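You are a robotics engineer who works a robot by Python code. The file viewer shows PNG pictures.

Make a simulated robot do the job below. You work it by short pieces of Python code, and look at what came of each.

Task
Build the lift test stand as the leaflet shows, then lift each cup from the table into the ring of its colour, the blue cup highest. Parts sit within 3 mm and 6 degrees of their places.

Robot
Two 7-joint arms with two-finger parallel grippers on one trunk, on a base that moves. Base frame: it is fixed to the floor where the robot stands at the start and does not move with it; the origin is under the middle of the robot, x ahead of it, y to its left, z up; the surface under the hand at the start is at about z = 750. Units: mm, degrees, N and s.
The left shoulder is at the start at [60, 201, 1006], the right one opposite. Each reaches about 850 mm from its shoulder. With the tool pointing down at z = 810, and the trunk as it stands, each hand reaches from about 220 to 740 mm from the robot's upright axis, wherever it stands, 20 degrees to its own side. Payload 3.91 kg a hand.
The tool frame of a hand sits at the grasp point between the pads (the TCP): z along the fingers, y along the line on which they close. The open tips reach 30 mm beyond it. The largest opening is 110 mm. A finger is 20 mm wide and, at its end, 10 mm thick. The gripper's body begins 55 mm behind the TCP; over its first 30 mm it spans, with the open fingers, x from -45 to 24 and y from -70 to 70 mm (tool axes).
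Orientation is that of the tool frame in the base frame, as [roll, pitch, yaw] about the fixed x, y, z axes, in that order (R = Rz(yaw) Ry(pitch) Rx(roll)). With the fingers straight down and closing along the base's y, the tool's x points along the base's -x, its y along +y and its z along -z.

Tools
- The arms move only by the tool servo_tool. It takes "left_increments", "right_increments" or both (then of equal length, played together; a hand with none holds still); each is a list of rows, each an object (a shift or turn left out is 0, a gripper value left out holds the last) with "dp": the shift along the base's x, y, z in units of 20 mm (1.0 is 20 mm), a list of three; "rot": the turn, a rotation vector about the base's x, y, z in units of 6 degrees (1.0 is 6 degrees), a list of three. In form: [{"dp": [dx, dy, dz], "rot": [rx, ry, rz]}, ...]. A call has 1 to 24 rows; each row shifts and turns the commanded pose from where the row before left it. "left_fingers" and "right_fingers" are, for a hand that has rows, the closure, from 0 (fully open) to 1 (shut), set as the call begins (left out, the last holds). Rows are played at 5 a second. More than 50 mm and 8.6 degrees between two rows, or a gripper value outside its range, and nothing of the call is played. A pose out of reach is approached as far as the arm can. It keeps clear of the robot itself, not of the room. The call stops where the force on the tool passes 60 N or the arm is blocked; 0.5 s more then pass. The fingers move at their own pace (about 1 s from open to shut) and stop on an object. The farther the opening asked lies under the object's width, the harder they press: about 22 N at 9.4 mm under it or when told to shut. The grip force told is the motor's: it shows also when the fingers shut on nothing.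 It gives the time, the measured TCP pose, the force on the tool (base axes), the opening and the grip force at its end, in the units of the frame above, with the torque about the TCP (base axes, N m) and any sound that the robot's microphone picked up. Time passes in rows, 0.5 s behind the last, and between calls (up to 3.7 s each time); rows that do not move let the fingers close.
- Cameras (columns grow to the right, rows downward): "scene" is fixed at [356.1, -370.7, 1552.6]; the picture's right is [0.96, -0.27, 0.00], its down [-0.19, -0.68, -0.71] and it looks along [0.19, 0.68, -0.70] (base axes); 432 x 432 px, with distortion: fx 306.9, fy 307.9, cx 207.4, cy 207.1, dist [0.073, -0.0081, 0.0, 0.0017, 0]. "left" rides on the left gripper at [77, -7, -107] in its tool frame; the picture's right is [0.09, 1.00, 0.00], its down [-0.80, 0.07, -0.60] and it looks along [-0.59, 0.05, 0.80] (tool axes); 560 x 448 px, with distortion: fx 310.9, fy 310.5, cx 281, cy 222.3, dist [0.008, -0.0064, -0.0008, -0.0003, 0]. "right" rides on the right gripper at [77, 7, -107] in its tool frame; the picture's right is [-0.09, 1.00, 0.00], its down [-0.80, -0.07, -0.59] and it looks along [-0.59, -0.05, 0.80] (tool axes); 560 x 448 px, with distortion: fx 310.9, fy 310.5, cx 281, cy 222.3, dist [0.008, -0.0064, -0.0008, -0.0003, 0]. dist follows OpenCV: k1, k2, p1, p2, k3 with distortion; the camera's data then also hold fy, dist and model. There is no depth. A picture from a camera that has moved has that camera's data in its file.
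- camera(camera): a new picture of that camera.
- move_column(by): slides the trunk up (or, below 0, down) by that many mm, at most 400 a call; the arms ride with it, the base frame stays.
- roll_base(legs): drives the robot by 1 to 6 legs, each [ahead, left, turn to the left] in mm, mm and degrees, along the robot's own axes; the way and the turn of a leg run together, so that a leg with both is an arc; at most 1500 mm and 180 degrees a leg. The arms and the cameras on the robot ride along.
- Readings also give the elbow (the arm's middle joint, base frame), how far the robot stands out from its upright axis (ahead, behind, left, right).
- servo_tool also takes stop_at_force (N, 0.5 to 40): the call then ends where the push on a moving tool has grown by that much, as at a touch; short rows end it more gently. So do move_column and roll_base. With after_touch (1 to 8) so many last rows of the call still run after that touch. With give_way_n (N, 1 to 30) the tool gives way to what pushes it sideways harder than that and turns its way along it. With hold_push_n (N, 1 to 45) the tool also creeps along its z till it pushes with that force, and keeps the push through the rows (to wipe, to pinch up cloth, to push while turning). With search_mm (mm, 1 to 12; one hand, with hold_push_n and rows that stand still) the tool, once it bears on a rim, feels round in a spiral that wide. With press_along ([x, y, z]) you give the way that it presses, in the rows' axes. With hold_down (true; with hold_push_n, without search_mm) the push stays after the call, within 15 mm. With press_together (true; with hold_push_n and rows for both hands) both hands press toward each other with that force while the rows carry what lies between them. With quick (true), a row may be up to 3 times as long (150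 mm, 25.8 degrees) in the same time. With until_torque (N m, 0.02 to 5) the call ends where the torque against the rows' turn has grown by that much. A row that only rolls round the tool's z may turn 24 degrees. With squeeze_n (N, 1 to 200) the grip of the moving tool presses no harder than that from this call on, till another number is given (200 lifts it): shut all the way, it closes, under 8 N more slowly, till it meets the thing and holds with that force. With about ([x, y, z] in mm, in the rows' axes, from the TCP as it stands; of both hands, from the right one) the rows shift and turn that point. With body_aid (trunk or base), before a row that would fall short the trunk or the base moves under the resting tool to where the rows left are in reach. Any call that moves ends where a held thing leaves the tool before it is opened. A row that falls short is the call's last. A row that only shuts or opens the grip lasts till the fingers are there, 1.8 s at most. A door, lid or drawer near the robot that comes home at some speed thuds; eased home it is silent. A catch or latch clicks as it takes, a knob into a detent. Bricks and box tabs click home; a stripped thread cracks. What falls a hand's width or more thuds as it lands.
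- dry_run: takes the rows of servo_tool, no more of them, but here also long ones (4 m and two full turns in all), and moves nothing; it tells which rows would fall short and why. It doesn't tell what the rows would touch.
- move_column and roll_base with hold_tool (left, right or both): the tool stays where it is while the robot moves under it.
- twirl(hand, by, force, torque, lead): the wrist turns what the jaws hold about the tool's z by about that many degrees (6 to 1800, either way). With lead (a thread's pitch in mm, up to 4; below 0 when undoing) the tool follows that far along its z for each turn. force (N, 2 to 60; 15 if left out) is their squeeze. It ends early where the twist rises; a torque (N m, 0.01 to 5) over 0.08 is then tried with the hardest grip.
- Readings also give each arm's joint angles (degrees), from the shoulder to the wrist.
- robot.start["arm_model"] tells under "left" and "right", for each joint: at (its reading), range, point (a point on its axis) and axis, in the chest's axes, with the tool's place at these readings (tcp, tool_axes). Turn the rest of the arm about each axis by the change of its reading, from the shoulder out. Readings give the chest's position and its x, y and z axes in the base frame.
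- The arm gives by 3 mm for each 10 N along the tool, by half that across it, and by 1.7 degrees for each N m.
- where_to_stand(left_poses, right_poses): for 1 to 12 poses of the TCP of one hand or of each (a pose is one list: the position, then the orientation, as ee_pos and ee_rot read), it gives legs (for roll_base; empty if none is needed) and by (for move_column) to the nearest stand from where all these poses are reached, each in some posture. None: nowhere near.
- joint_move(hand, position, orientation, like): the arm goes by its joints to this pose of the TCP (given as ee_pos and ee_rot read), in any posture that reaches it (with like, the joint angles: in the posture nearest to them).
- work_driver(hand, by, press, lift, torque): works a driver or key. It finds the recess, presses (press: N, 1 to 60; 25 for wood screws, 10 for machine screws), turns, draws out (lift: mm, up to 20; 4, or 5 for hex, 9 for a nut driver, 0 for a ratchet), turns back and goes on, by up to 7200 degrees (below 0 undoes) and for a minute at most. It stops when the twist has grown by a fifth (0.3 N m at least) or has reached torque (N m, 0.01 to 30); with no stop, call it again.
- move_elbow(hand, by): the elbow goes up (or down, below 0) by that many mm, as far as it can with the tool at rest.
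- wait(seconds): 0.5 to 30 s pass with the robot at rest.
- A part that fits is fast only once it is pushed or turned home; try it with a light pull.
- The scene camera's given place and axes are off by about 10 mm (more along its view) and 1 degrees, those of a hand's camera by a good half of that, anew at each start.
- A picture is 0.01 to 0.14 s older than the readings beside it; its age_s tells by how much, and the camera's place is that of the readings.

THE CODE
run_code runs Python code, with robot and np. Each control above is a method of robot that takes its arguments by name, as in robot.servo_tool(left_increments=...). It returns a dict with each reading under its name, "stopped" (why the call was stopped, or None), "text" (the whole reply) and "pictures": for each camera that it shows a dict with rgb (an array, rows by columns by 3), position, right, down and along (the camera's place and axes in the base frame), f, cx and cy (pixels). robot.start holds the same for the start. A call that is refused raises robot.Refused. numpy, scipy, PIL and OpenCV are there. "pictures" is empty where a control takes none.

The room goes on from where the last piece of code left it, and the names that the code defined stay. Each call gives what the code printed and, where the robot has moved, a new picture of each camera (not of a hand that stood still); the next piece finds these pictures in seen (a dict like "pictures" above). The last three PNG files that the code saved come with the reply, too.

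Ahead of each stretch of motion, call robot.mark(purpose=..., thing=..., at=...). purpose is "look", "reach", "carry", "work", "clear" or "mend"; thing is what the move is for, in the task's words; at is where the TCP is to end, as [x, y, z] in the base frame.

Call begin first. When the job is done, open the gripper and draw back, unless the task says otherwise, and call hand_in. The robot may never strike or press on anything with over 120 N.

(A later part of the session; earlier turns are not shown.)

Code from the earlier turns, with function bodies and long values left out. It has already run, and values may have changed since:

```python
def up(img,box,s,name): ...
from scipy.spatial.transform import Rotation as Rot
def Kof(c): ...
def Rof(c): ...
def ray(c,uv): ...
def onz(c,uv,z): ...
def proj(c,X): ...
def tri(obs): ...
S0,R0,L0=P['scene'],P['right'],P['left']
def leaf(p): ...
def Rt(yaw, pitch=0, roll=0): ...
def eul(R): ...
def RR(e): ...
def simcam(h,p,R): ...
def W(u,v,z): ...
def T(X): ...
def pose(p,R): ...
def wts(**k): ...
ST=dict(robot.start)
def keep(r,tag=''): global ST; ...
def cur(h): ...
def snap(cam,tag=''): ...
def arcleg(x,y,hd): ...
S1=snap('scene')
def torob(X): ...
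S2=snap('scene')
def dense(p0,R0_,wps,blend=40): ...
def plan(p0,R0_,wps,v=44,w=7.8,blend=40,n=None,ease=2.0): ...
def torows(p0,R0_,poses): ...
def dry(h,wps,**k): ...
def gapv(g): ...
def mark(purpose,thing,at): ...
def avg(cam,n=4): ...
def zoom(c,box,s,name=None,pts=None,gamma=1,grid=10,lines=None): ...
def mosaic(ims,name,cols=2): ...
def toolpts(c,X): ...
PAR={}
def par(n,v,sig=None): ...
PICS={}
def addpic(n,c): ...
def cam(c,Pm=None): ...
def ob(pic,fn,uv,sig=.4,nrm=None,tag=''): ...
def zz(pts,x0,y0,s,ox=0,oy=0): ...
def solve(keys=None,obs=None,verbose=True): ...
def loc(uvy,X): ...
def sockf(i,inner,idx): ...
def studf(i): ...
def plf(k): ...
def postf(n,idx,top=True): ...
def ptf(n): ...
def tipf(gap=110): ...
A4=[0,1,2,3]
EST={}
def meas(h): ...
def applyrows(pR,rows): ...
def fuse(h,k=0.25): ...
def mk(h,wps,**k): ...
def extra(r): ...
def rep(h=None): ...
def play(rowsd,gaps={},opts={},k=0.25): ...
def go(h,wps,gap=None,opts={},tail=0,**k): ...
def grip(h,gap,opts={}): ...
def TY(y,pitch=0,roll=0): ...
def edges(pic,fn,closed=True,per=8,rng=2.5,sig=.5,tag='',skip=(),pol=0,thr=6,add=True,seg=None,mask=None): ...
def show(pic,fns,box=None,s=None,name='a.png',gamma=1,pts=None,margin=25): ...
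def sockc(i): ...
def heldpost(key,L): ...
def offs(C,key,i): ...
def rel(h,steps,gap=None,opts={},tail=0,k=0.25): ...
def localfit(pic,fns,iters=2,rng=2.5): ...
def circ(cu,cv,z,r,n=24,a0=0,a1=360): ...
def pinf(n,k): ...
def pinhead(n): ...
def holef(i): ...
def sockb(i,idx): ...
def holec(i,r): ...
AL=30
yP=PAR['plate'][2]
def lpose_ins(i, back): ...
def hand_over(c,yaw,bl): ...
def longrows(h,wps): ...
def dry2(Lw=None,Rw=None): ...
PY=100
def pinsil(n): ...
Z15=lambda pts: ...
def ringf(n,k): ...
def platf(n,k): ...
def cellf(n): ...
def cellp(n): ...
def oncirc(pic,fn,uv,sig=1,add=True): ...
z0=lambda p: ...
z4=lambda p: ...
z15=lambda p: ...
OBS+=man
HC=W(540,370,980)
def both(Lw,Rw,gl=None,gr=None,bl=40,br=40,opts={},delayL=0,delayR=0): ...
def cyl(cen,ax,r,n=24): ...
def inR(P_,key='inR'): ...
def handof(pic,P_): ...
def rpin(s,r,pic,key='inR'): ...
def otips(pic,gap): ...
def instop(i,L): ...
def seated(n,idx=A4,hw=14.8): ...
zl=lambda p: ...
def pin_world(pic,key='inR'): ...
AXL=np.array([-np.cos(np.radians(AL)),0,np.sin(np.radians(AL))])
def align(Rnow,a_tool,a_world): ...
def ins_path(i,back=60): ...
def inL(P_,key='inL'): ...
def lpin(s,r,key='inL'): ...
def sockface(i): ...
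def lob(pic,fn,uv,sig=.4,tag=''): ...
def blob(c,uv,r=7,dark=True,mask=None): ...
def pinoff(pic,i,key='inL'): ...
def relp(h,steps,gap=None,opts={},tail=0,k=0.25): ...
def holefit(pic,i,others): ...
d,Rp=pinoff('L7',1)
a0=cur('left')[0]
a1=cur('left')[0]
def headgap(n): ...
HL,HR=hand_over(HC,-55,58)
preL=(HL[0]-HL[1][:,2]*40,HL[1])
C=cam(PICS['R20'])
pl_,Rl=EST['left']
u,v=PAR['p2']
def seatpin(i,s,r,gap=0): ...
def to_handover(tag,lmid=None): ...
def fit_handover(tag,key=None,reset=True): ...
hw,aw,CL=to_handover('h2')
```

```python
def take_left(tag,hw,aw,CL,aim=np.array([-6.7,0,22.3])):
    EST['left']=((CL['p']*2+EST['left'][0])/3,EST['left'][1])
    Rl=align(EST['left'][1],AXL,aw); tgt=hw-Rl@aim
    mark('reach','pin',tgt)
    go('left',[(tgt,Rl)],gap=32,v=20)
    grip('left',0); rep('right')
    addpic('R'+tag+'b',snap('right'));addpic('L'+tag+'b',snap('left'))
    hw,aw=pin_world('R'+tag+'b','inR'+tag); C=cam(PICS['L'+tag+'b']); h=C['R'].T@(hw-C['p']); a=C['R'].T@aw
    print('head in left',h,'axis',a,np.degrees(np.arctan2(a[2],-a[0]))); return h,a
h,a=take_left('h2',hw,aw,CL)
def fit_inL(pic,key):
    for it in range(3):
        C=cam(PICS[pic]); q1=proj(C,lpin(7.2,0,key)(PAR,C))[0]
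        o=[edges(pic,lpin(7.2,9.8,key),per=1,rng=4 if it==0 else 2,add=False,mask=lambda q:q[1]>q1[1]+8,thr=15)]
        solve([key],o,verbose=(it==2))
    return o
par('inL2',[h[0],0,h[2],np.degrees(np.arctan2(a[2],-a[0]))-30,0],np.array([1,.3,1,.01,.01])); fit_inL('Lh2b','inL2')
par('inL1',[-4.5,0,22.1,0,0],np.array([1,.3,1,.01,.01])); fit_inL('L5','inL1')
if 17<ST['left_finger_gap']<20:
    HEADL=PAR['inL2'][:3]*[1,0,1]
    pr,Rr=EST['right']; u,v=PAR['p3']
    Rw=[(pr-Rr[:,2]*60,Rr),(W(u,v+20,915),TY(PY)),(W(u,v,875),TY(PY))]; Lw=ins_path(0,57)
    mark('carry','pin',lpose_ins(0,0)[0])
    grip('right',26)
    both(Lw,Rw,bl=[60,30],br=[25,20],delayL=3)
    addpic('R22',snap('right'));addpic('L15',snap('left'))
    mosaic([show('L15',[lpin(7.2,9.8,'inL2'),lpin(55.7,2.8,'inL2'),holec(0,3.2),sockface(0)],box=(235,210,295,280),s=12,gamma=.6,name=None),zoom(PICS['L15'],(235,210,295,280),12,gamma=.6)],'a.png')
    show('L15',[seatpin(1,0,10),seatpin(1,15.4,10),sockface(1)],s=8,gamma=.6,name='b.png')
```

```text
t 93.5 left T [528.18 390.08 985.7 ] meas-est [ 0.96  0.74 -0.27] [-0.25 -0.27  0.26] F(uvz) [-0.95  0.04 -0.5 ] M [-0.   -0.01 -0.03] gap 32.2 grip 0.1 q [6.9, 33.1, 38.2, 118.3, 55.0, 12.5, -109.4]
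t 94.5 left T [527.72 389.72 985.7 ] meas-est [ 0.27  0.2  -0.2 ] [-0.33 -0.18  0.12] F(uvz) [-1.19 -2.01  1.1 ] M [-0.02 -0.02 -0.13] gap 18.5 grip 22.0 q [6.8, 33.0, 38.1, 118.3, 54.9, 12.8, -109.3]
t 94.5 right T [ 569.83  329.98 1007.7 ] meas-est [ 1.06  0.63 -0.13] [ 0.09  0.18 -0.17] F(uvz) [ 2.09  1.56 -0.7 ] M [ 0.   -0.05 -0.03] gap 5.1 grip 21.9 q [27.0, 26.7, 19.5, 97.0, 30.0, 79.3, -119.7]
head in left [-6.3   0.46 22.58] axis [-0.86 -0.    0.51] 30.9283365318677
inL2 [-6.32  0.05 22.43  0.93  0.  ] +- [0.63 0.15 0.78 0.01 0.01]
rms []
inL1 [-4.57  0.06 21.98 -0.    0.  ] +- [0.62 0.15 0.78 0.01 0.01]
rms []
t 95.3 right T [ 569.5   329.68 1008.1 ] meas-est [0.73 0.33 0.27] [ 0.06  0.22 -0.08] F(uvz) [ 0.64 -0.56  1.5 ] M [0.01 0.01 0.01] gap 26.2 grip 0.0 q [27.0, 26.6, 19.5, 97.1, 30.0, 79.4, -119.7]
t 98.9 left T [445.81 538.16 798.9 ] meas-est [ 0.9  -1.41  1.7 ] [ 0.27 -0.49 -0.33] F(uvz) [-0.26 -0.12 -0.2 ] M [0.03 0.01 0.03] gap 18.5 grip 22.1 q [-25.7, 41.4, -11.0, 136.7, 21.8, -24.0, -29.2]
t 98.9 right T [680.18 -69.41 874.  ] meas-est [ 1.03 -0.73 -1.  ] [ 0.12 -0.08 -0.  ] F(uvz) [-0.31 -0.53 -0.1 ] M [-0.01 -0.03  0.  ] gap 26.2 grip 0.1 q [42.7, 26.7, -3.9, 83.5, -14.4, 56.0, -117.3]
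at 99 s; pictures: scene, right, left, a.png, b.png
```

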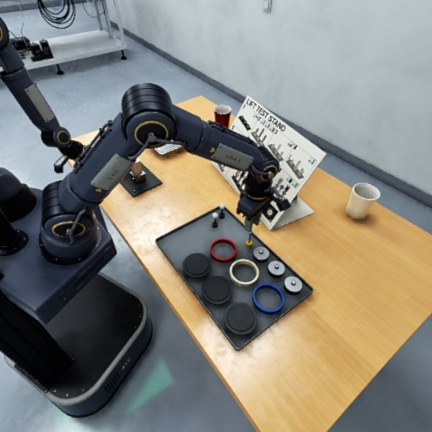

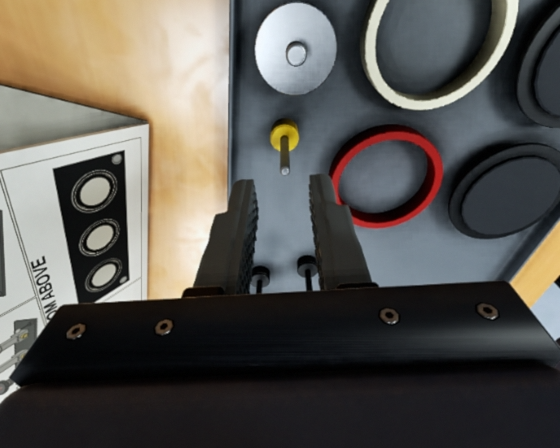

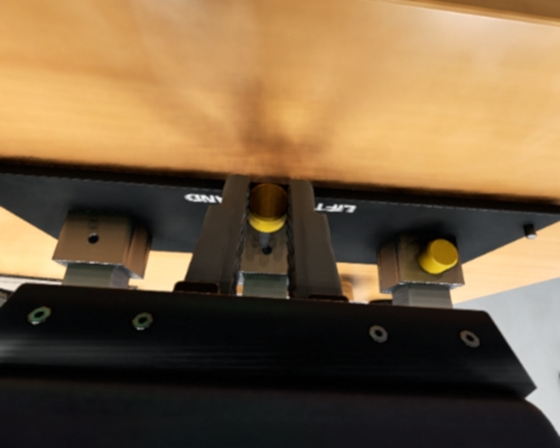

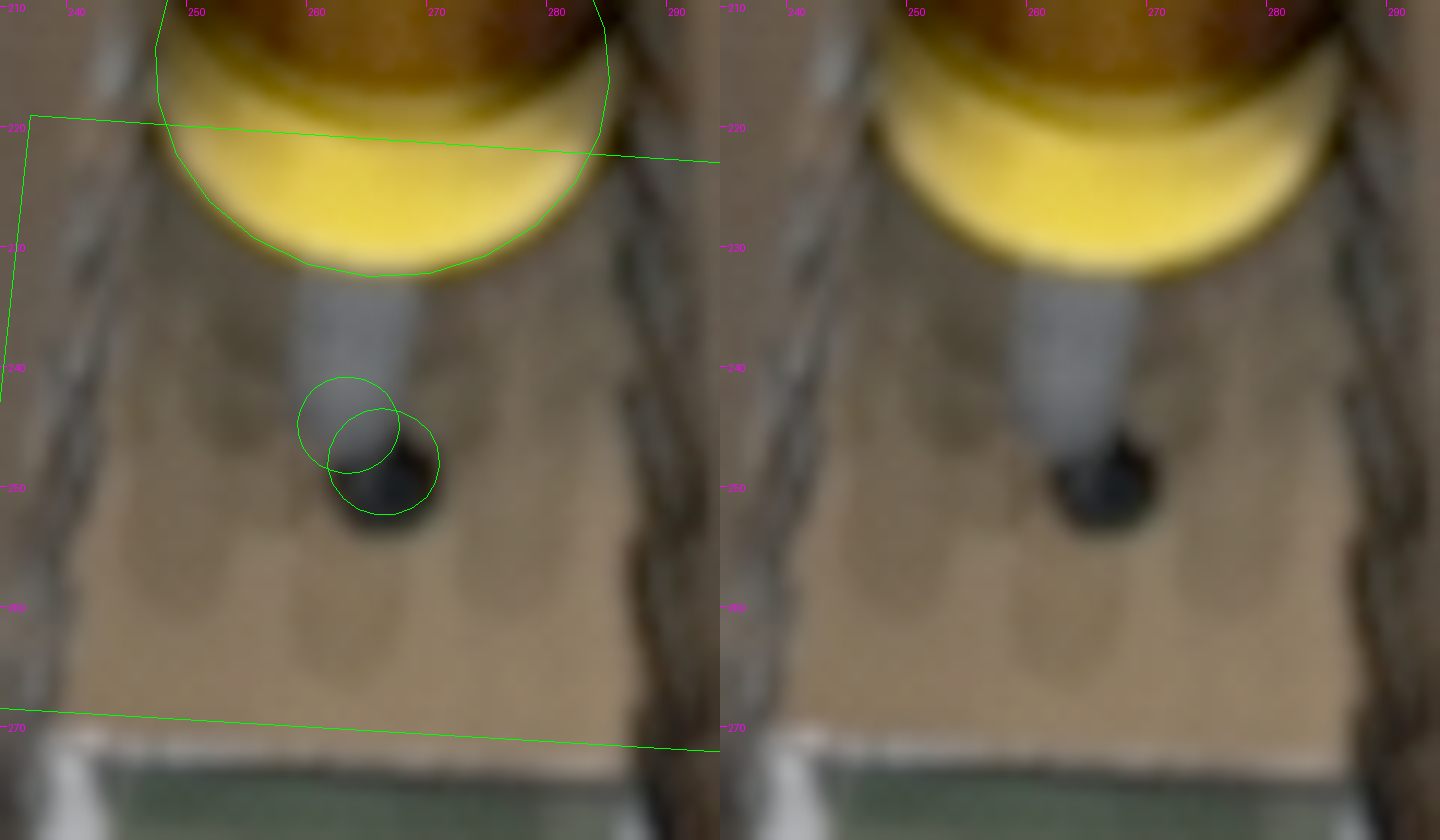

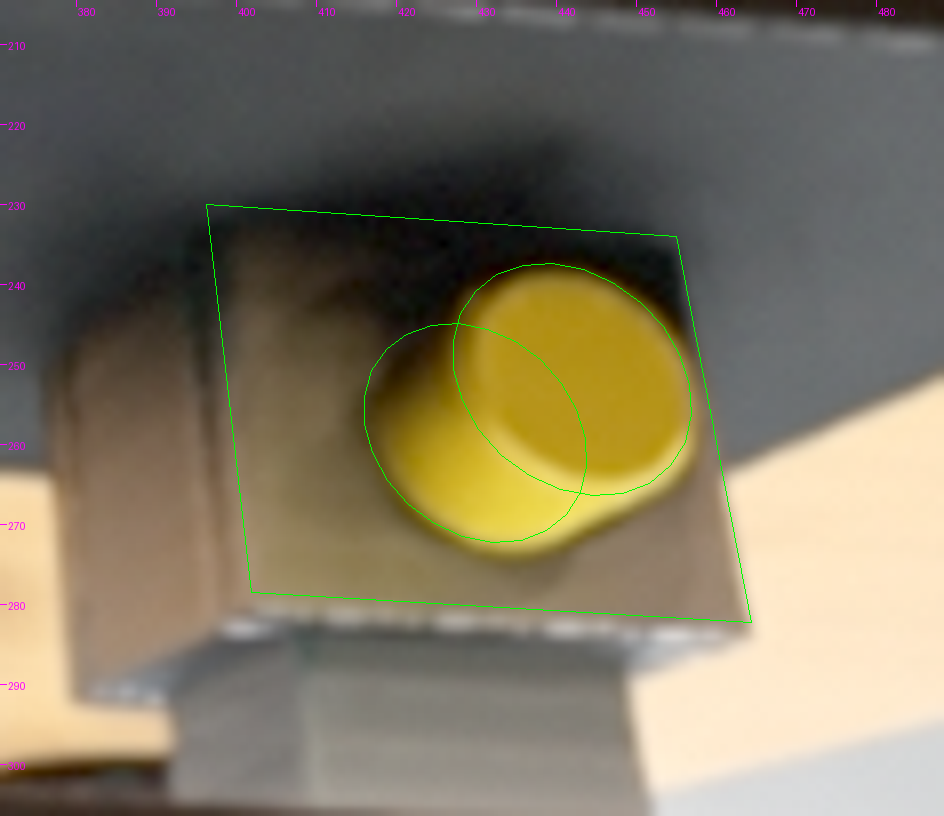

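```python
mark('work','pin',lpose_ins(0,0)[0])
relp('left',[(2,1.2,1.0),(2,0.4,0.6)])
addpic('L16',snap('left'))
def pinview(pic,i,key):
    mosaic([show(pic,[lpin(7.2,9.8,key),lpin(55.7,2.8,key),holec(i,3.2),sockface(i)],box=(235,210,295,280),s=12,gamma=.6,name=None),zoom(PICS[pic],(235,210,295,280),12,gamma=.6)],'a.png')
    C=cam(PICS[pic]); print('tip px',proj(C,lpin(55.7,0,key)(PAR,C)),'hole px',proj(C,holef(i)(PAR,C))); pinoff(pic,i,key)
pinview('L16',0,'inL2')
```

```text
t 99.6 left T [449.23 539.86 799.2 ] meas-est [ 0.14 -1.05 -0.02] [ 0.2  -0.27 -0.25] F(uvz) [0.49 0.46 0.8 ] M [ 0.03 -0.01  0.  ] gap 18.5 grip 21.9 q [-25.7, 41.0, -11.5, 136.0, 21.9, -22.9, -29.6]
tip px [[263.52 244.92]] hole px [[263.37 243.89]]
tip->hole (plate axes) [ 2.61 -0.13 -1.97] axis deg (yaw,up) [-0.35 -0.51]
at 100 s; pictures: scene, left, a.png
```

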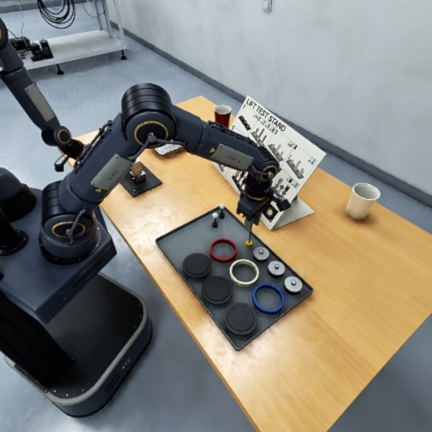

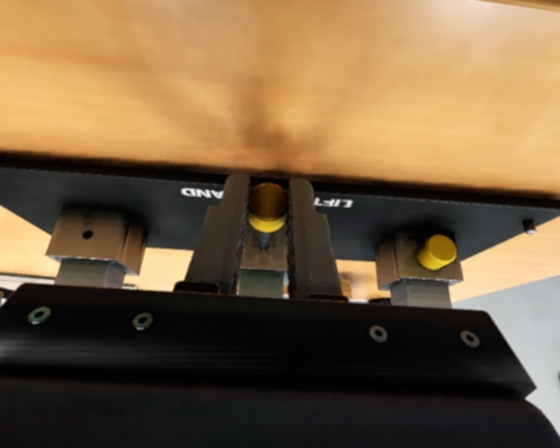

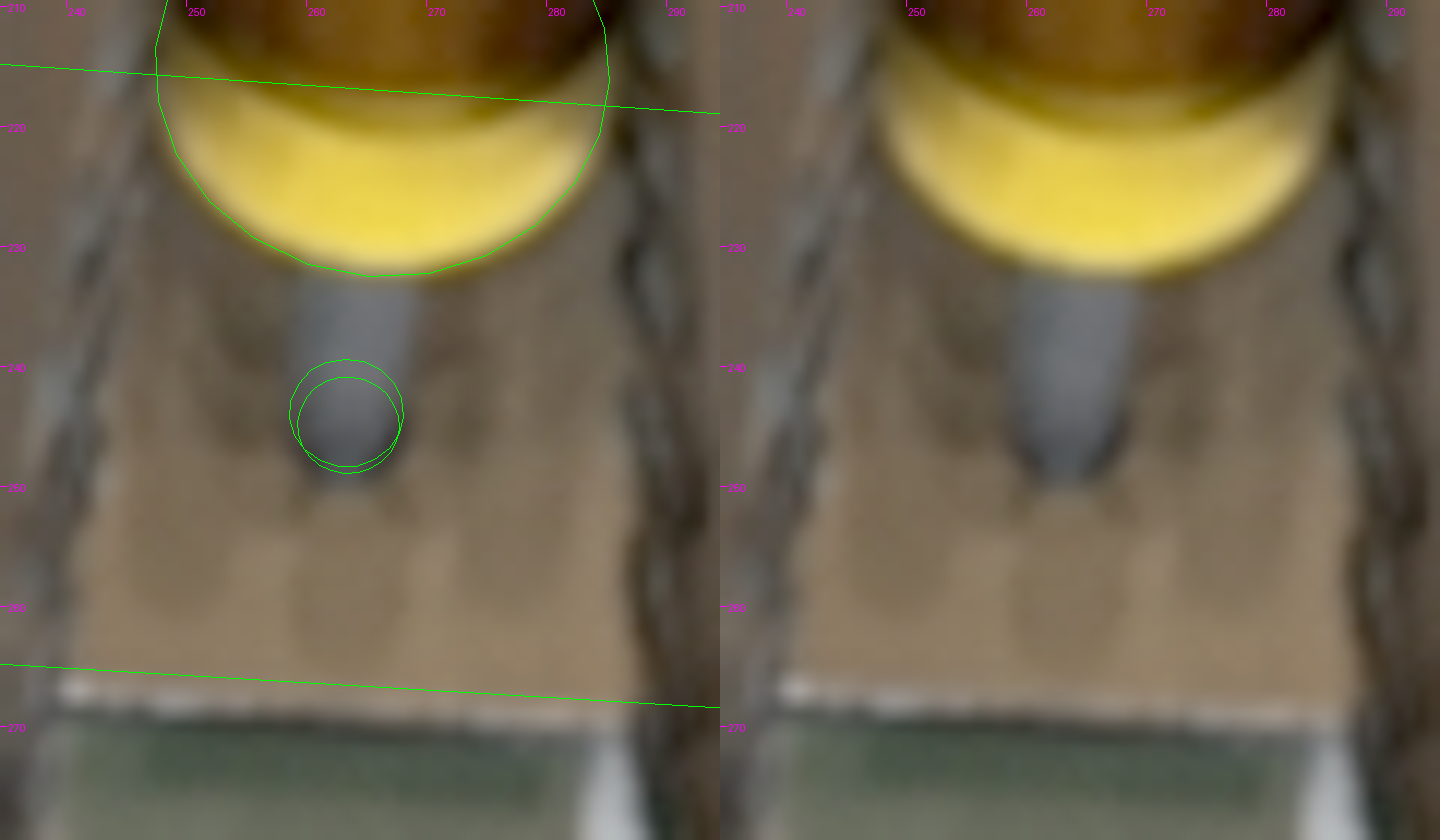

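```python
def push_pin(i,tag):
    mark('work','pin',lpose_ins(i,0)[0])
    a0=cur('left')[0]
    relp('left',[(0,0,0)]*3,opts={'hold_push_n':7,'search_mm':2,'press_along':Rp[:,0].tolist()})
    print(Rp.T@(cur('left')[0]-a0), Rp.T@(lpose_ins(i,0)[0]-cur('left')[0]))
    addpic(tag,snap('left')); headgap(tag); zoom(PICS[tag],(215,160,315,280),7,'a.png',gamma=.6)
push_pin(0,'L17')
```

```text
['the left tool went since the first touch: [9.3, 3.6, -0.3]', 'stopped in row 3 (left hand): it sank and bears again, or is held from two sides; the commanded pose is now the measured one']
STOP stopped in row 3 (left hand): it sank and bears again, or is held from two sides; the commanded pose is now the measured one
t 107.3 left T [501.12 541.95 798.9 ] meas-est [51.99  1.3  -0.32] [-0.2  -0.11  0.11] F(uvz) [-2.48 -0.34  0.3 ] M [ 0.01 -0.04 -0.01] gap 18.5 grip 21.7 q [-28.8, 44.4, -14.7, 125.8, 25.1, -14.8, -31.0]
[51.93  0.84 -0.3 ] [ 0.75 -1.   -1.7 ]
L17 head edge 231.59 socket edge 252.54 diff 20.95
at 107 s; pictures: scene, left, a.png
```

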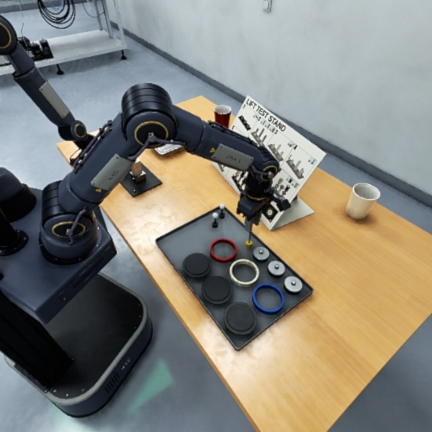

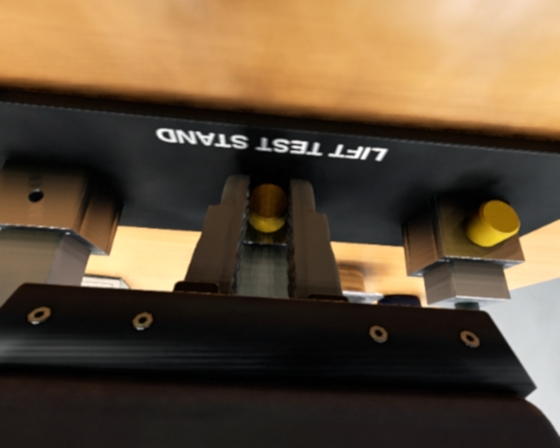

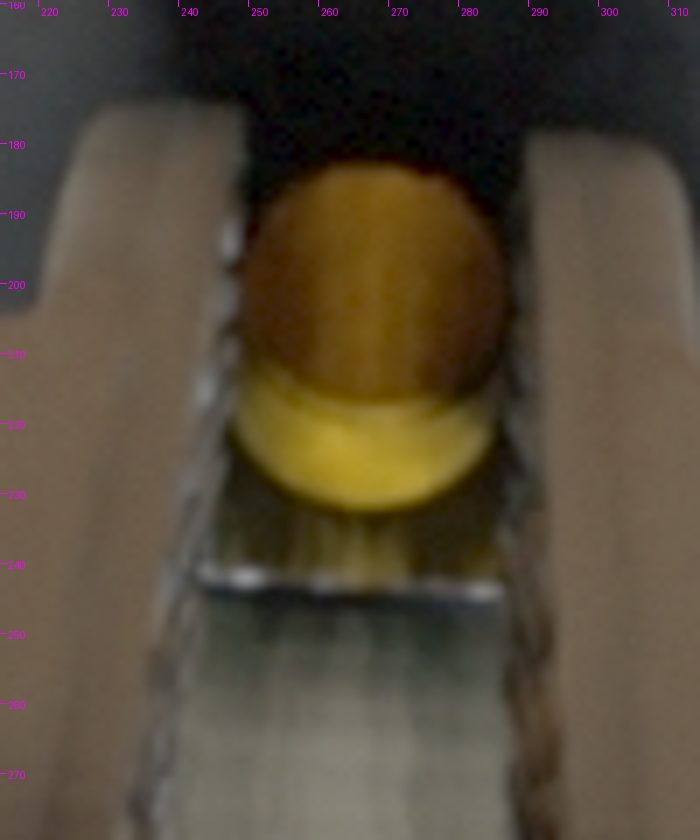

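```python
edges('R22',pinhead('p3'),per=1,rng=3,tag='head')
for k in(0,1): edges('R22',ringf('rR',k),per=1,rng=3,tag='ring',thr=10,mask=lambda q:q[0]>360)
solve(['n_R22'],[o for o in OBS if o['pic']=='R22'],verbose=2)
C=cam(PICS['R22']); EST['right']=((C['p']+EST['right'][0])/2,EST['right'][1]); print(T(C['p']))
u,v=PAR['p3']
mark('reach','pin',W(u,v,820))
play({'left':[{'dp':[0,0,0]}],'right':mk('right',[(W(u,v,820),TY(PY))],v=30)},{'left':40})
grip('right',0); addpic('R23',snap('right'))
pl_,Rl=EST['left']
if ST['left_finger_gap']>35 and 4<ST['right_finger_gap']<7:
    hw,aw,CL=to_handover('h3',lmid=[(pl_-Rl[:,2]*40,Rl),(W(470,515,935),TY(yP-12,AL+6))])
```

```text
n_R22 [ 0.39 -0.28  0.46  0.03  0.04  0.01] +- [0.31 0.31 0.31 0.07 0.07 0.07]
rms []
[680.31 -69.68 874.07]
t 108.6 left T [501.13 542.27 798.4 ] meas-est [ 0.01  0.32 -0.5 ] [-0.   0.1  0. ] F(uvz) [-2.09  0.68  0.3 ] M [0.01 0.01 0.02] gap 40.5 grip 0.1 q [-28.9, 44.4, -14.8, 125.7, 25.1, -14.7, -31.0]
t 108.6 right T [678.66 -68.62 820.  ] meas-est [-0.49  0.05  0.  ] [ 0.12 -0.08 -0.  ] F(uvz) [ 0.17 -0.39 -0.5 ] M [-0.01  0.01 -0.02] gap 26.2 grip 0.0 q [44.2, 32.2, -4.2, 85.1, -14.7, 48.7, -117.0]
t 109.7 right T [678.81 -68.78 819.6 ] meas-est [-0.22 -0.12 -0.4 ] [0.07 0.04 0.  ] F(uvz) [-0.21  0.29  1.  ] M [-0.02  0.02  0.03] gap 4.9 grip 21.9 q [44.2, 32.3, -4.2, 85.0, -14.7, 48.8, -117.0]
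t 113.0 left T [ 509.33  415.17 1008.4 ] meas-est [ 0.95  0.01 -0.38] [-0.06  0.09 -0.07] F(uvz) [-0.29  0.64  0.  ] M [0.05 0.01 0.04] gap 40.5 grip 0.1 q [14.6, 26.5, 43.8, 119.6, 38.0, 18.2, -91.6]
t 113.0 right T [ 568.22  330.27 1009.5 ] meas-est [-0.63  1.47  1.62] [ 0.05 -0.08 -0.18] F(uvz) [-0.56  0.21 -0.1 ] M [ 0.03 -0.02  0.01] gap 4.9 grip 21.9 q [28.2, 26.6, 21.2, 96.9, 29.4, 79.1, -119.1]
inRh3 [-1.17 -0.11 56.43  1.04 -0.12] +- [0.29 0.12 0.61 0.4  0.22]
n_Rh3 [-0.17 -0.27  0.01 -0.    0.    0.02] +- [0.68 0.65 0.33 0.08 0.08 0.08]
n_Lh3 [ 0.17  0.27 -0.01  0.   -0.    0.  ] +- [0.68 0.65 0.33 0.08 0.08 0.08]
rms [('Lh3', '', 0.8)]
head in left [-6.76  1.03 58.48] axis [-0.87 -0.    0.49]
at 113 s; pictures: scene, right, left, a.png
```

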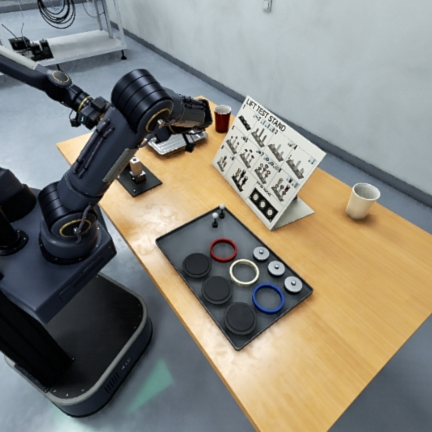

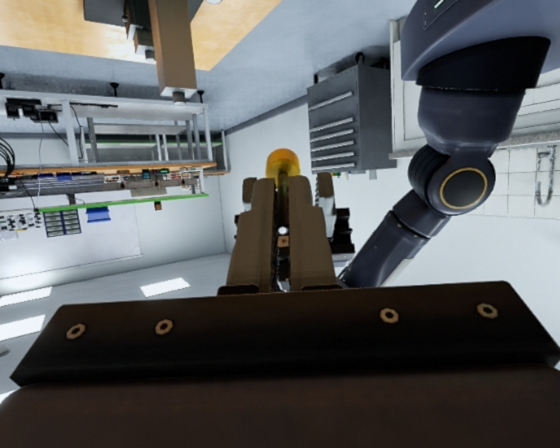

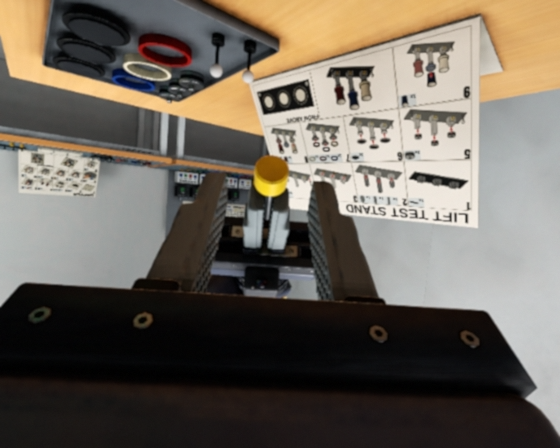

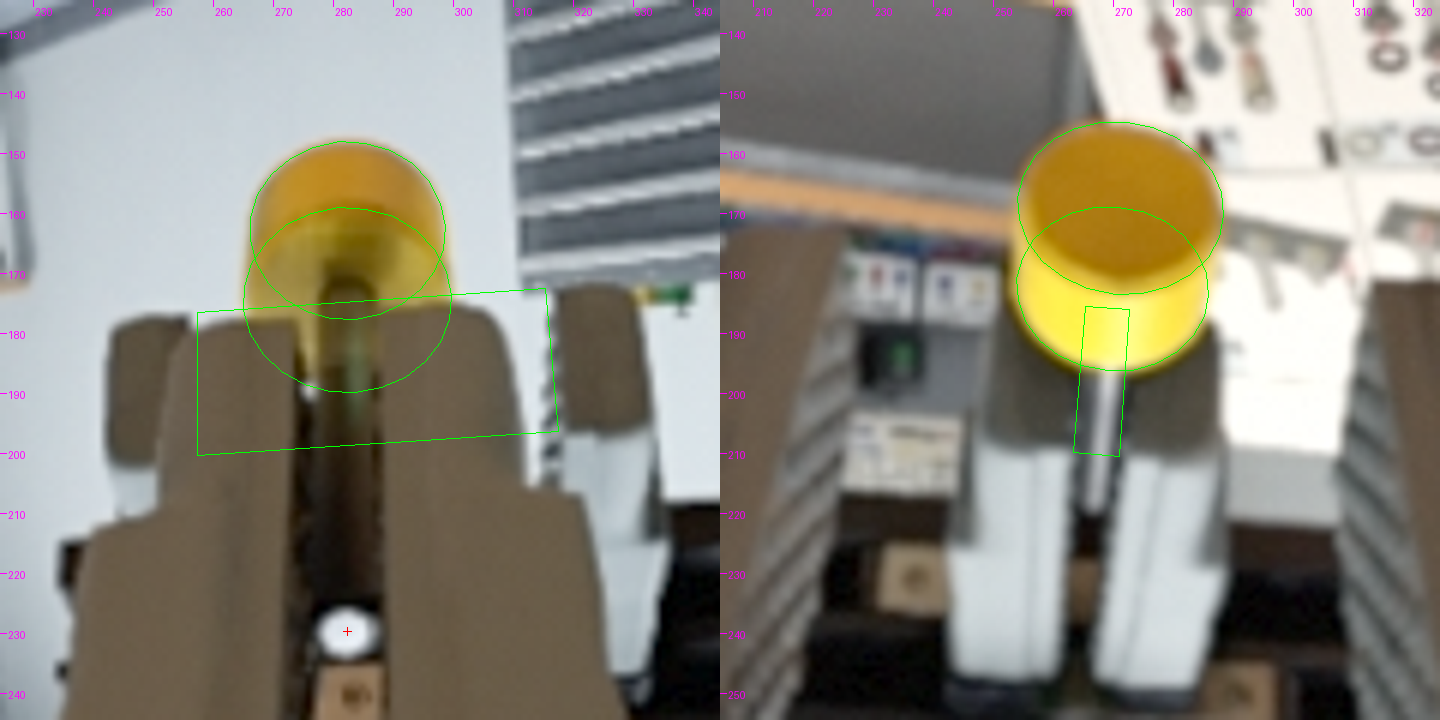

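```python
h,a=take_left('h3',hw,aw,CL)
par('inL3',[h[0],0,h[2],np.degrees(np.arctan2(a[2],-a[0]))-30,0],np.array([1,.3,1,.01,.01])); fit_inL('Lh3b','inL3')
HEADL=PAR['inL3'][:3]*[1,0,1]
for n,pts in (('R1',[(222,235),(190,0),(205,120),(100,236.5)]),('R4',[(339,272),(348,52),(344,160),(250,277)]),('R15',[(226,20),(225,150),(300,253),(500,268)])):
    print(n,T(onz(cam(PICS[n]),pts,766)).round(1).tolist())
print(tri([(cam(PICS['R1']),np.array((221.5,234.5))),(cam(PICS['R4']),np.array((338,271.3))),(cam(PICS['L3']),np.array((277.5,51.5)))]))
MK=np.array([5,0,22.]); MP=15
def mpose(u,v,zb,yaw):  # right TCP for a marker whose foot stands at height zb
    R=TY(yaw,MP); return W(u,v,zb+11.5)-R@MK,R
def studc(i): return T(studf(i)(PAR,None))[0]
pr,Rr=EST['right']; pm,Rm=mpose(*PAR['b1'][:2],PAR['trayz'][0],30)
Rw=[(pr-Rr[:,2]*60,Rr),(pm+W(0,0,85),Rm)]; Lw=ins_path(-1,57)
dry2([Lw[0],Lw[1],Lw[2],lpose_ins(-1,0)],Rw+[(pm,Rm)]*2)
c_=simcam('left',*Lw[2]); print('left camera in robot frame',torob(c_['position']),'wrist',torob(Lw[2][0]-Lw[2][1][:,2]*205))
zoom(seen['scene'],(0,60,200,300),5,'a.png')
```

```text
t 114.3 left T [528.06 391.73 989.5 ] meas-est [0.66 1.1  0.63] [ 0.16  0.2  -0.08] F(uvz) [0.23 0.34 1.  ] M [-0.03  0.    0.02] gap 32.4 grip 0.1 q [10.4, 34.0, 43.3, 117.8, 37.1, 11.5, -92.3]
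t 115.0 left T [528.02 391.64 989.9 ] meas-est [0.46 0.73 0.87] [-0.05  0.22 -0.11] F(uvz) [0.57 0.1  0.6 ] M [0.01 0.07 0.05] gap 18.4 grip 21.3 q [10.2, 33.8, 43.1, 117.7, 37.1, 11.6, -92.1]
t 115.0 right T [ 568.23  329.73 1009.3 ] meas-est [-0.46  0.57  1.02] [0.07 0.08 0.14] F(uvz) [-0.42 -0.27  0.3 ] M [-0.04 -0.03  0.03] gap 4.9 grip 22.0 q [28.2, 26.6, 21.2, 96.9, 29.3, 79.2, -119.1]
head in left [-6.41 -0.01 23.01] axis [-0.87  0.    0.5 ] 29.88012392643498
inL3 [-6.14  0.04 23.11 -0.12  0.  ] +- [0.63 0.15 0.78 0.01 0.01]
rms []
R1 [[721.8, 115.8, 766.0], [449.7, 127.3, 766.0], [558.2, 121.2, 766.0], [719.4, -59.7, 766.0]]
R4 [[721.7, 118.5, 766.0], [450.3, 125.4, 766.0], [552.6, 123.2, 766.0], [718.9, -6.4, 766.0]]
R15 [[719.2, -56.4, 766.0], [721.4, 24.7, 766.0], [653.5, 121.4, 766.0], [456.9, 124.4, 766.0]]
(array([631.31, 363.11, 768.59]), [array([0.4, 0. ]), array([-0.1,  0.7]), array([-0.5, -0.6])])
every row is in reach
left camera in robot frame [225.09  18.51 852.04] wrist [244.1   18.8  975.41]
at 115 s; pictures: scene, left, a.png
```

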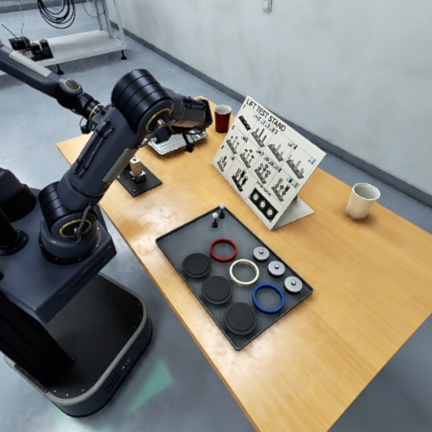

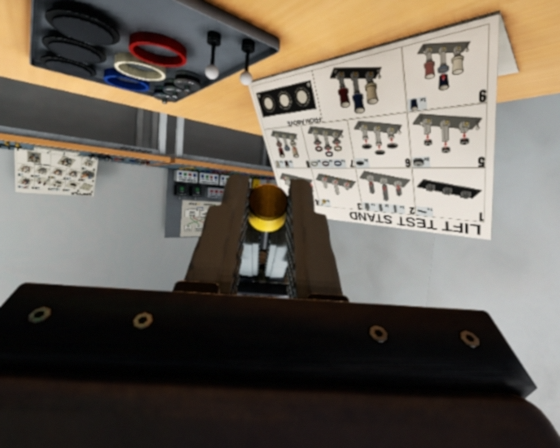

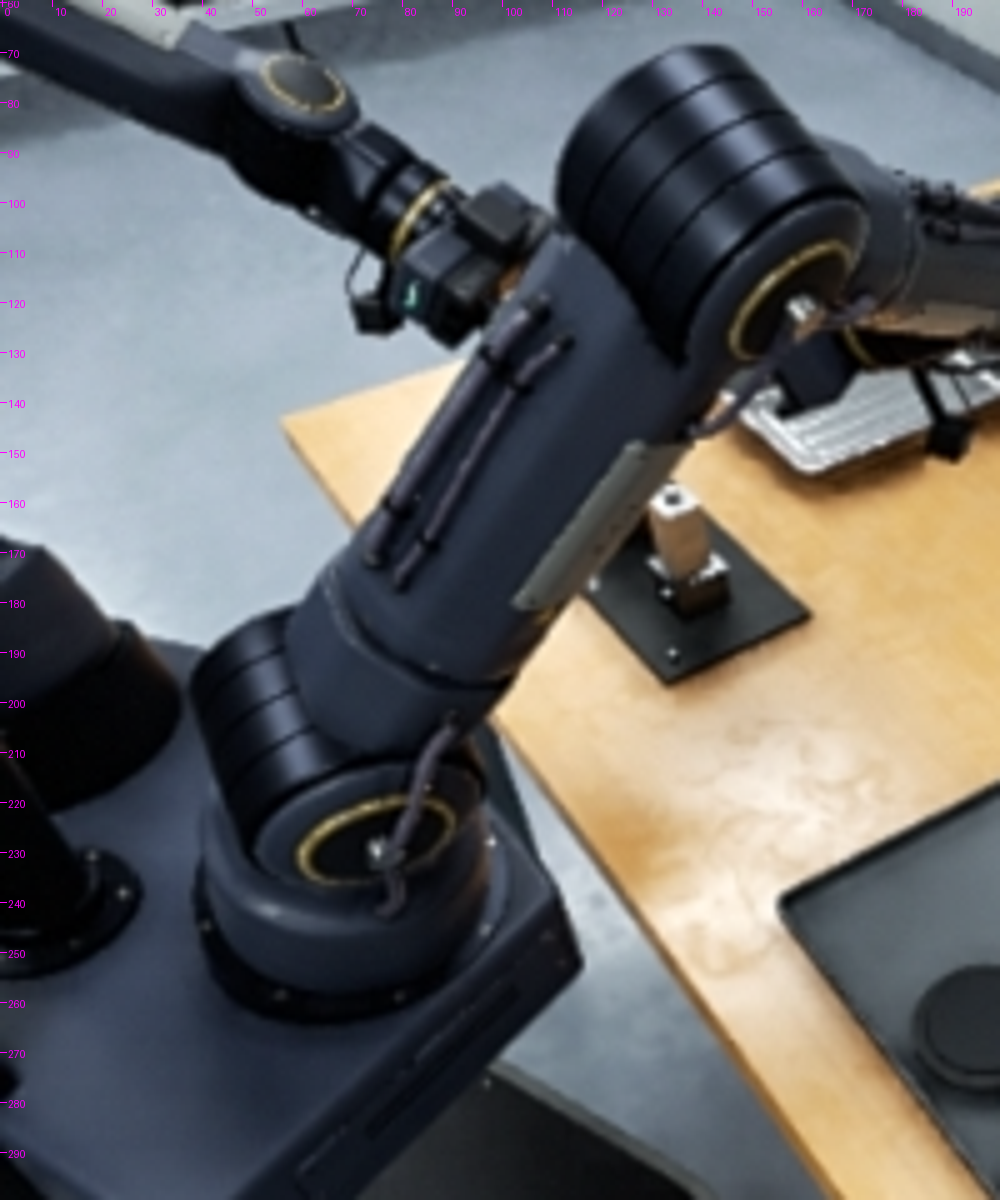

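```python
for b in (65,75,85,100,120):
    print(b,end=' '); dry2([Lw[0],Lw[1],Lw[2],lpose_ins(-1,b)],Rw+[(pm,Rm)]*2)
# chest front edge from the right camera's handover picture and scene pictures
for z in (900,870,840): 
    x0,y0,h0=S0['base'] if 'base' in S0 else (1,1.4,0)
    print(z,(onz(S0,[(78,275),(88,295),(93,320),(93,350),(85,420)],z)-[0,-15,0]).round(0).tolist())
```

```text
65 every row is in reach
75 every row is in reach
85 every row is in reach
100 every row is in reach
120 every row is in reach
900 [[168.0, 140.0, 900.0], [191.0, 78.0, 900.0], [201.0, 13.0, 900.0], [201.0, -52.0, 900.0], [188.0, -167.0, 900.0]]
870 [[159.0, 163.0, 870.0], [183.0, 98.0, 870.0], [194.0, 30.0, 870.0], [194.0, -38.0, 870.0], [180.0, -158.0, 870.0]]
840 [[150.0, 186.0, 840.0], [176.0, 118.0, 840.0], [187.0, 47.0, 840.0], [187.0, -24.0, 840.0], [172.0, -150.0, 840.0]]
at 115 s; pictures: scene
```

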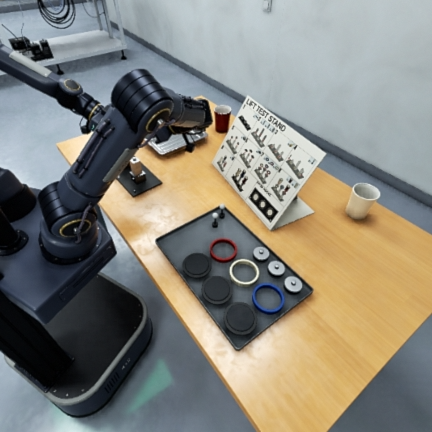

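```python
S2a=PICS['S2']
def traypts(P_,c): return [W(450,126,768.5),W(722.5,118,768.5)]
FN=[ringf(n,0) for n in('rR','rW','rB')]+[cellf(n) for n in('c1','c2','c3')]+[sockf(i,0,A4) for i in(-1,0,1)]+[ptf('b1'),ptf('b2'),lambda P_,c:np.vstack([plf(k)(P_,c) for k in A4])]+[postf(n,A4) for n in 'TMS']
show('S2',FN,box=(150,195,320,350),s=7,name='a.png');show('S2',FN,box=(80,130,175,205),s=10,name='b.png')
zoom(PICS['R17'],(380,0,560,140),6,'c.png',gamma=.7)
```

```text
at 115 s; pictures: a.png, b.png, c.png
```

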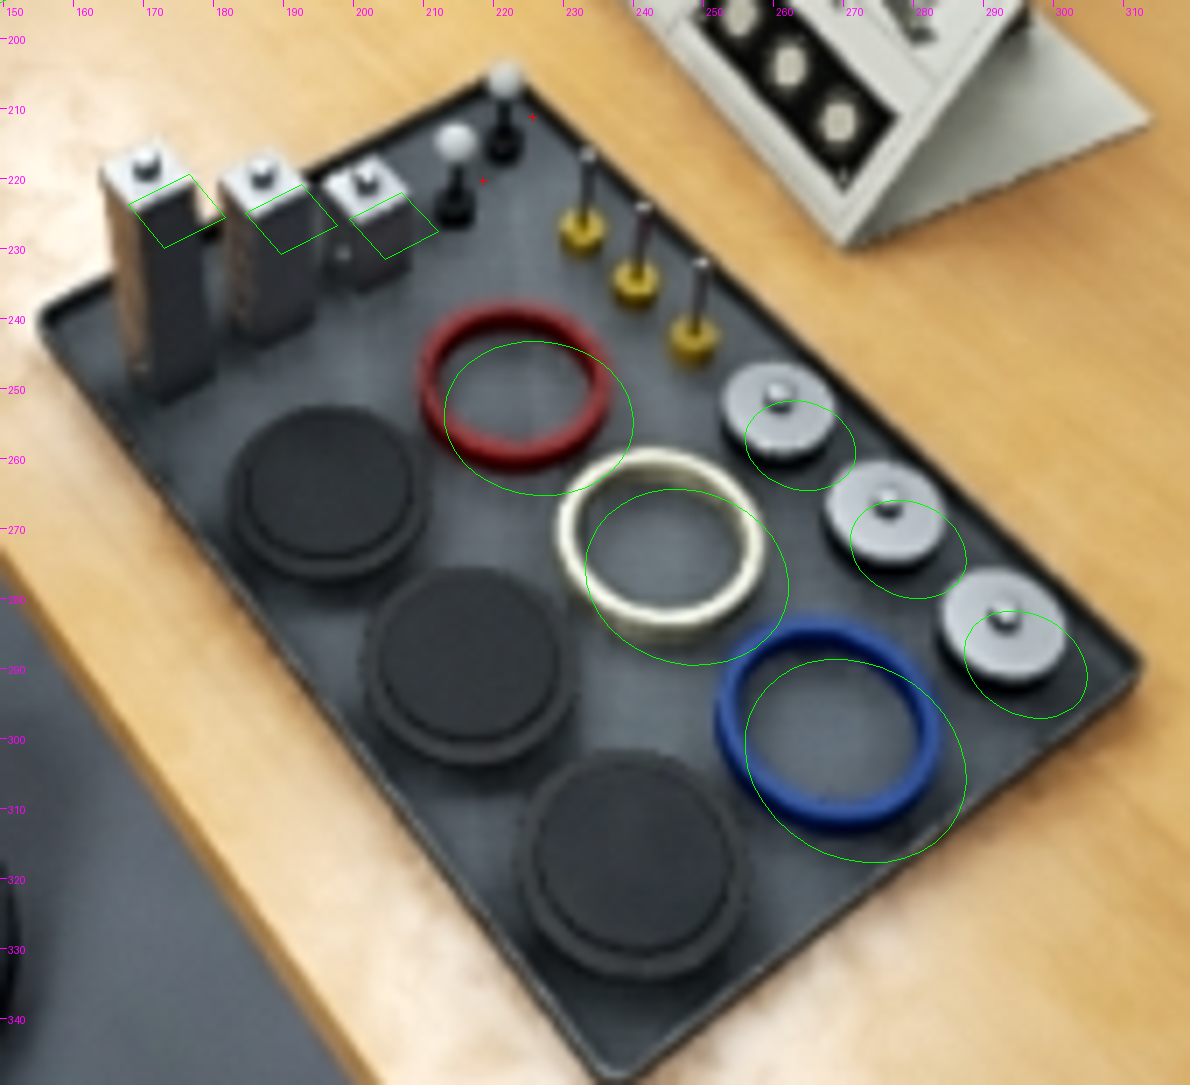

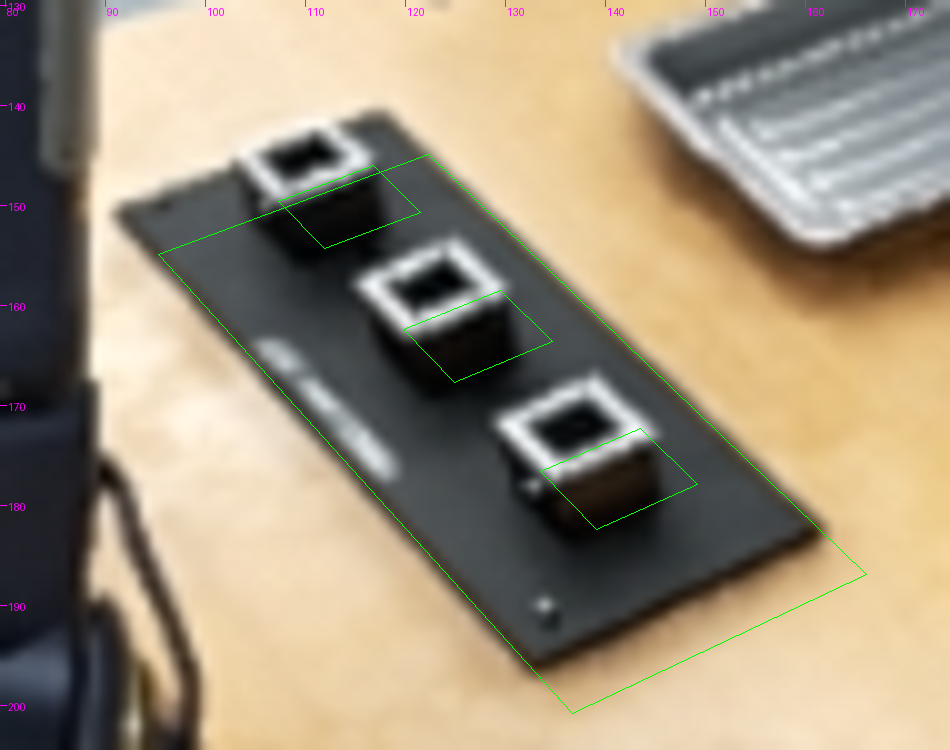

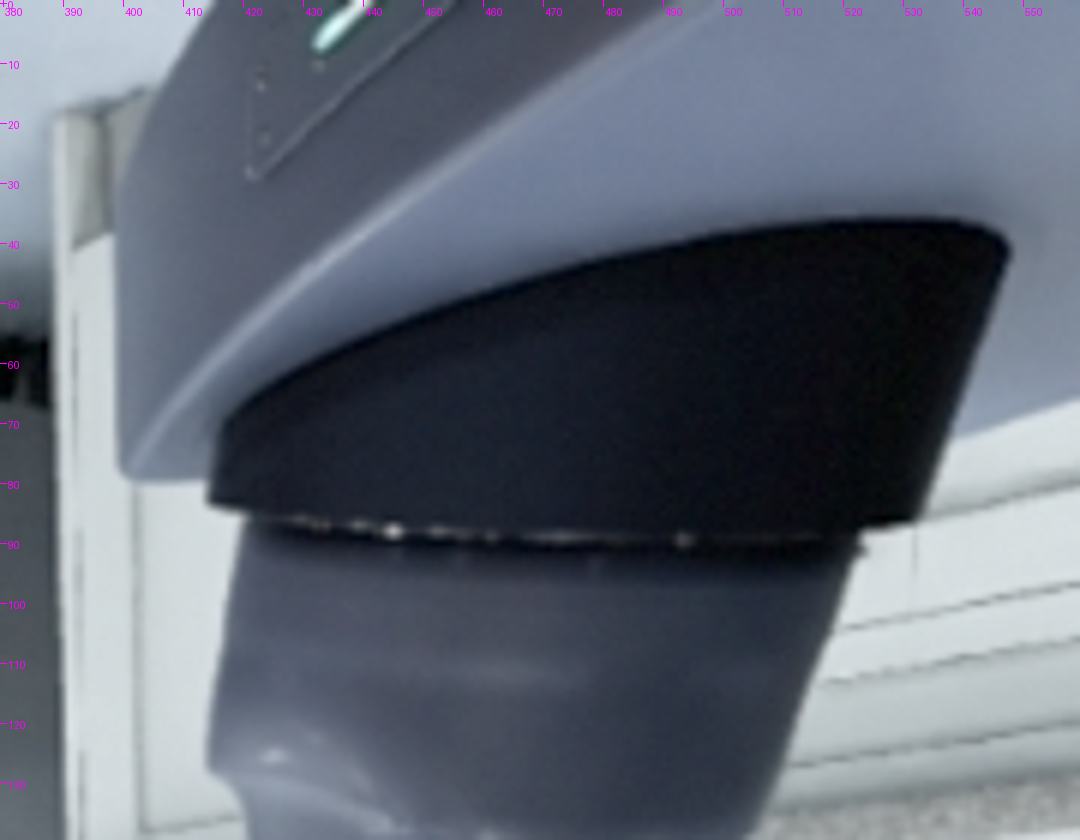

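```python
za=lambda p:zz(p,150,195,7); zb=lambda p:zz(p,80,130,10)
def cen(n,zf): return lambda P_,c:[W(*P_[n][:2],zf(P_))]
so=[lob('S2',ptf('b1'),za([(456,142)])),lob('S2',ptf('b2'),za([(506,80)])),
lob('S2',cen('rW',lambda P_:P_['ring'][2]),za([(661,537)])),lob('S2',cen('rB',lambda P_:P_['ring'][2]),za([(829,717)])),lob('S2',cen('rR',lambda P_:P_['ring'][2]),za([(515,380)])),
lob('S2',cen('c1',lambda P_:P_['cell'][1]),za([(778,406)])),lob('S2',cen('c2',lambda P_:P_['cell'][1]),za([(886,510)])),lob('S2',cen('c3',lambda P_:P_['cell'][1]),za([(1004,623)])),
lob('S2',cen('pT',lambda P_:P_['post'][1]),za([(148,171)]),.6),lob('S2',cen('pS',lambda P_:P_['post'][3]),za([(367,187)]),.6),
lob('S2',cen('f3',lambda P_:P_['plat'][3]),za([(633,855)]),.7),
lob('S2',studf(-1),zb([(544,604)])),lob('S2',plf(1),zb([(112,211)]),.6),lob('S2',plf(2),zb([(384,110)]),.6),lob('S2',plf(3),zb([(824,524)]),.6),lob('S2',plf(0),zb([(532,662)]),.6)]
for i,q in zip((-1,0,1),((577,424),(433,283),(305,158))): so.append(lob('S2',(lambda i:lambda P_,c:sockf(i,0,A4)(P_,c).mean(0)[None])(i),zb([q])))
OBS+=so; solve(['he_scene'],so)
SC=cam(PICS['S2'])
def robcam(c,base):
    c=dict(c); Rz=Rot.from_euler('z',base[2],degrees=True).as_matrix(); c['position']=Rz.T@(c['position']-[base[0],base[1],0])
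    for k in('right','down','along'): c[k]=Rz.T@c[k]
    return c
b1_,b2_=S1['base'],S2['base']
print('bottom corner',tri([(robcam(SC,b1_),np.array((115,323.3))),(robcam(SC,b2_),np.array((115.7,252.1)))]))
print('top corner',tri([(robcam(SC,b1_),np.array((110.8,313.3))),(robcam(SC,b2_),np.array((109.5,238)))]))
CR=robcam(cam(PICS['R17']),b2_)
for z in(840,820,800): print(z,onz(CR,zz([(130,470),(340,260),(700,10)],380,0,6),z).round(0).tolist(),onz(robcam(SC,(1,1.4,0)),[(86,295),(90,320),(90,350)],z).round(0).tolist())
print('table corners',T(onz(SC,[(56,144),(201,95),(258,432),(326,432),(432,321),(432,236)],751)))
mosaic([zoom(S0,(140,85,180,135),14),zoom(S0,(205,95,245,145),14),zoom(S0,(340,175,385,225),14)],'a.png',3)
```

```text
he_scene [ 0. -0. -0.  0. -0. -0.] +- [ 8.37  8.67 11.85  0.49  0.47  0.67]
rms [('S2', '', 4.8), ('S2', '', 4.6), ('S2', '', 4.6), ('S2', '', 4.8), ('S2', '', 4.3), ('S2', '', 4.5), ('S2', '', 4.5), ('S2', '', 4.6), ('S2', '', 5.0), ('S2', '', 4.7), ('S2', '', 4.9), ('S2', '', 5.0), ('S2', '', 4.5), ('S2', '', 4.4), ('S2', '', 4.6), ('S2', '', 4.6), ('S2', '', 4.8), ('S2', '', 4.9), ('S2', '', 4.7)]
bottom corner (array([ 129.58, -206.51,  773.44]), [array([-0.6, -0.5]), array([0.6, 0.3])])
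top corner (array([ 127.26, -210.71,  843.64]), [array([-2.4, -1.8]), array([2.4, 1. ])])
840 [[133.0, 214.0, 840.0], [168.0, 80.0, 840.0], [173.0, -10.0, 840.0]] [[170.0, 103.0, 840.0], [179.0, 32.0, 840.0], [179.0, -38.0, 840.0]]
820 [[92.0, 281.0, 820.0], [131.0, 129.0, 820.0], [136.0, 27.0, 820.0]] [[165.0, 116.0, 820.0], [174.0, 44.0, 820.0], [174.0, -29.0, 820.0]]
800 [[50.0, 349.0, 800.0], [94.0, 179.0, 800.0], [100.0, 64.0, 800.0]] [[159.0, 129.0, 800.0], [169.0, 55.0, 800.0], [169.0, -19.0, 800.0]]
table corners [[ 371.86  924.67  751.  ]
 [1206.08  944.89  751.  ]
 [ 372.7  -419.36  751.  ]
 [ 487.77 -501.23  751.  ]
 [ 905.82 -510.23  751.  ]
 [1197.64 -366.92  751.  ]]
at 115 s; pictures: a.png
```

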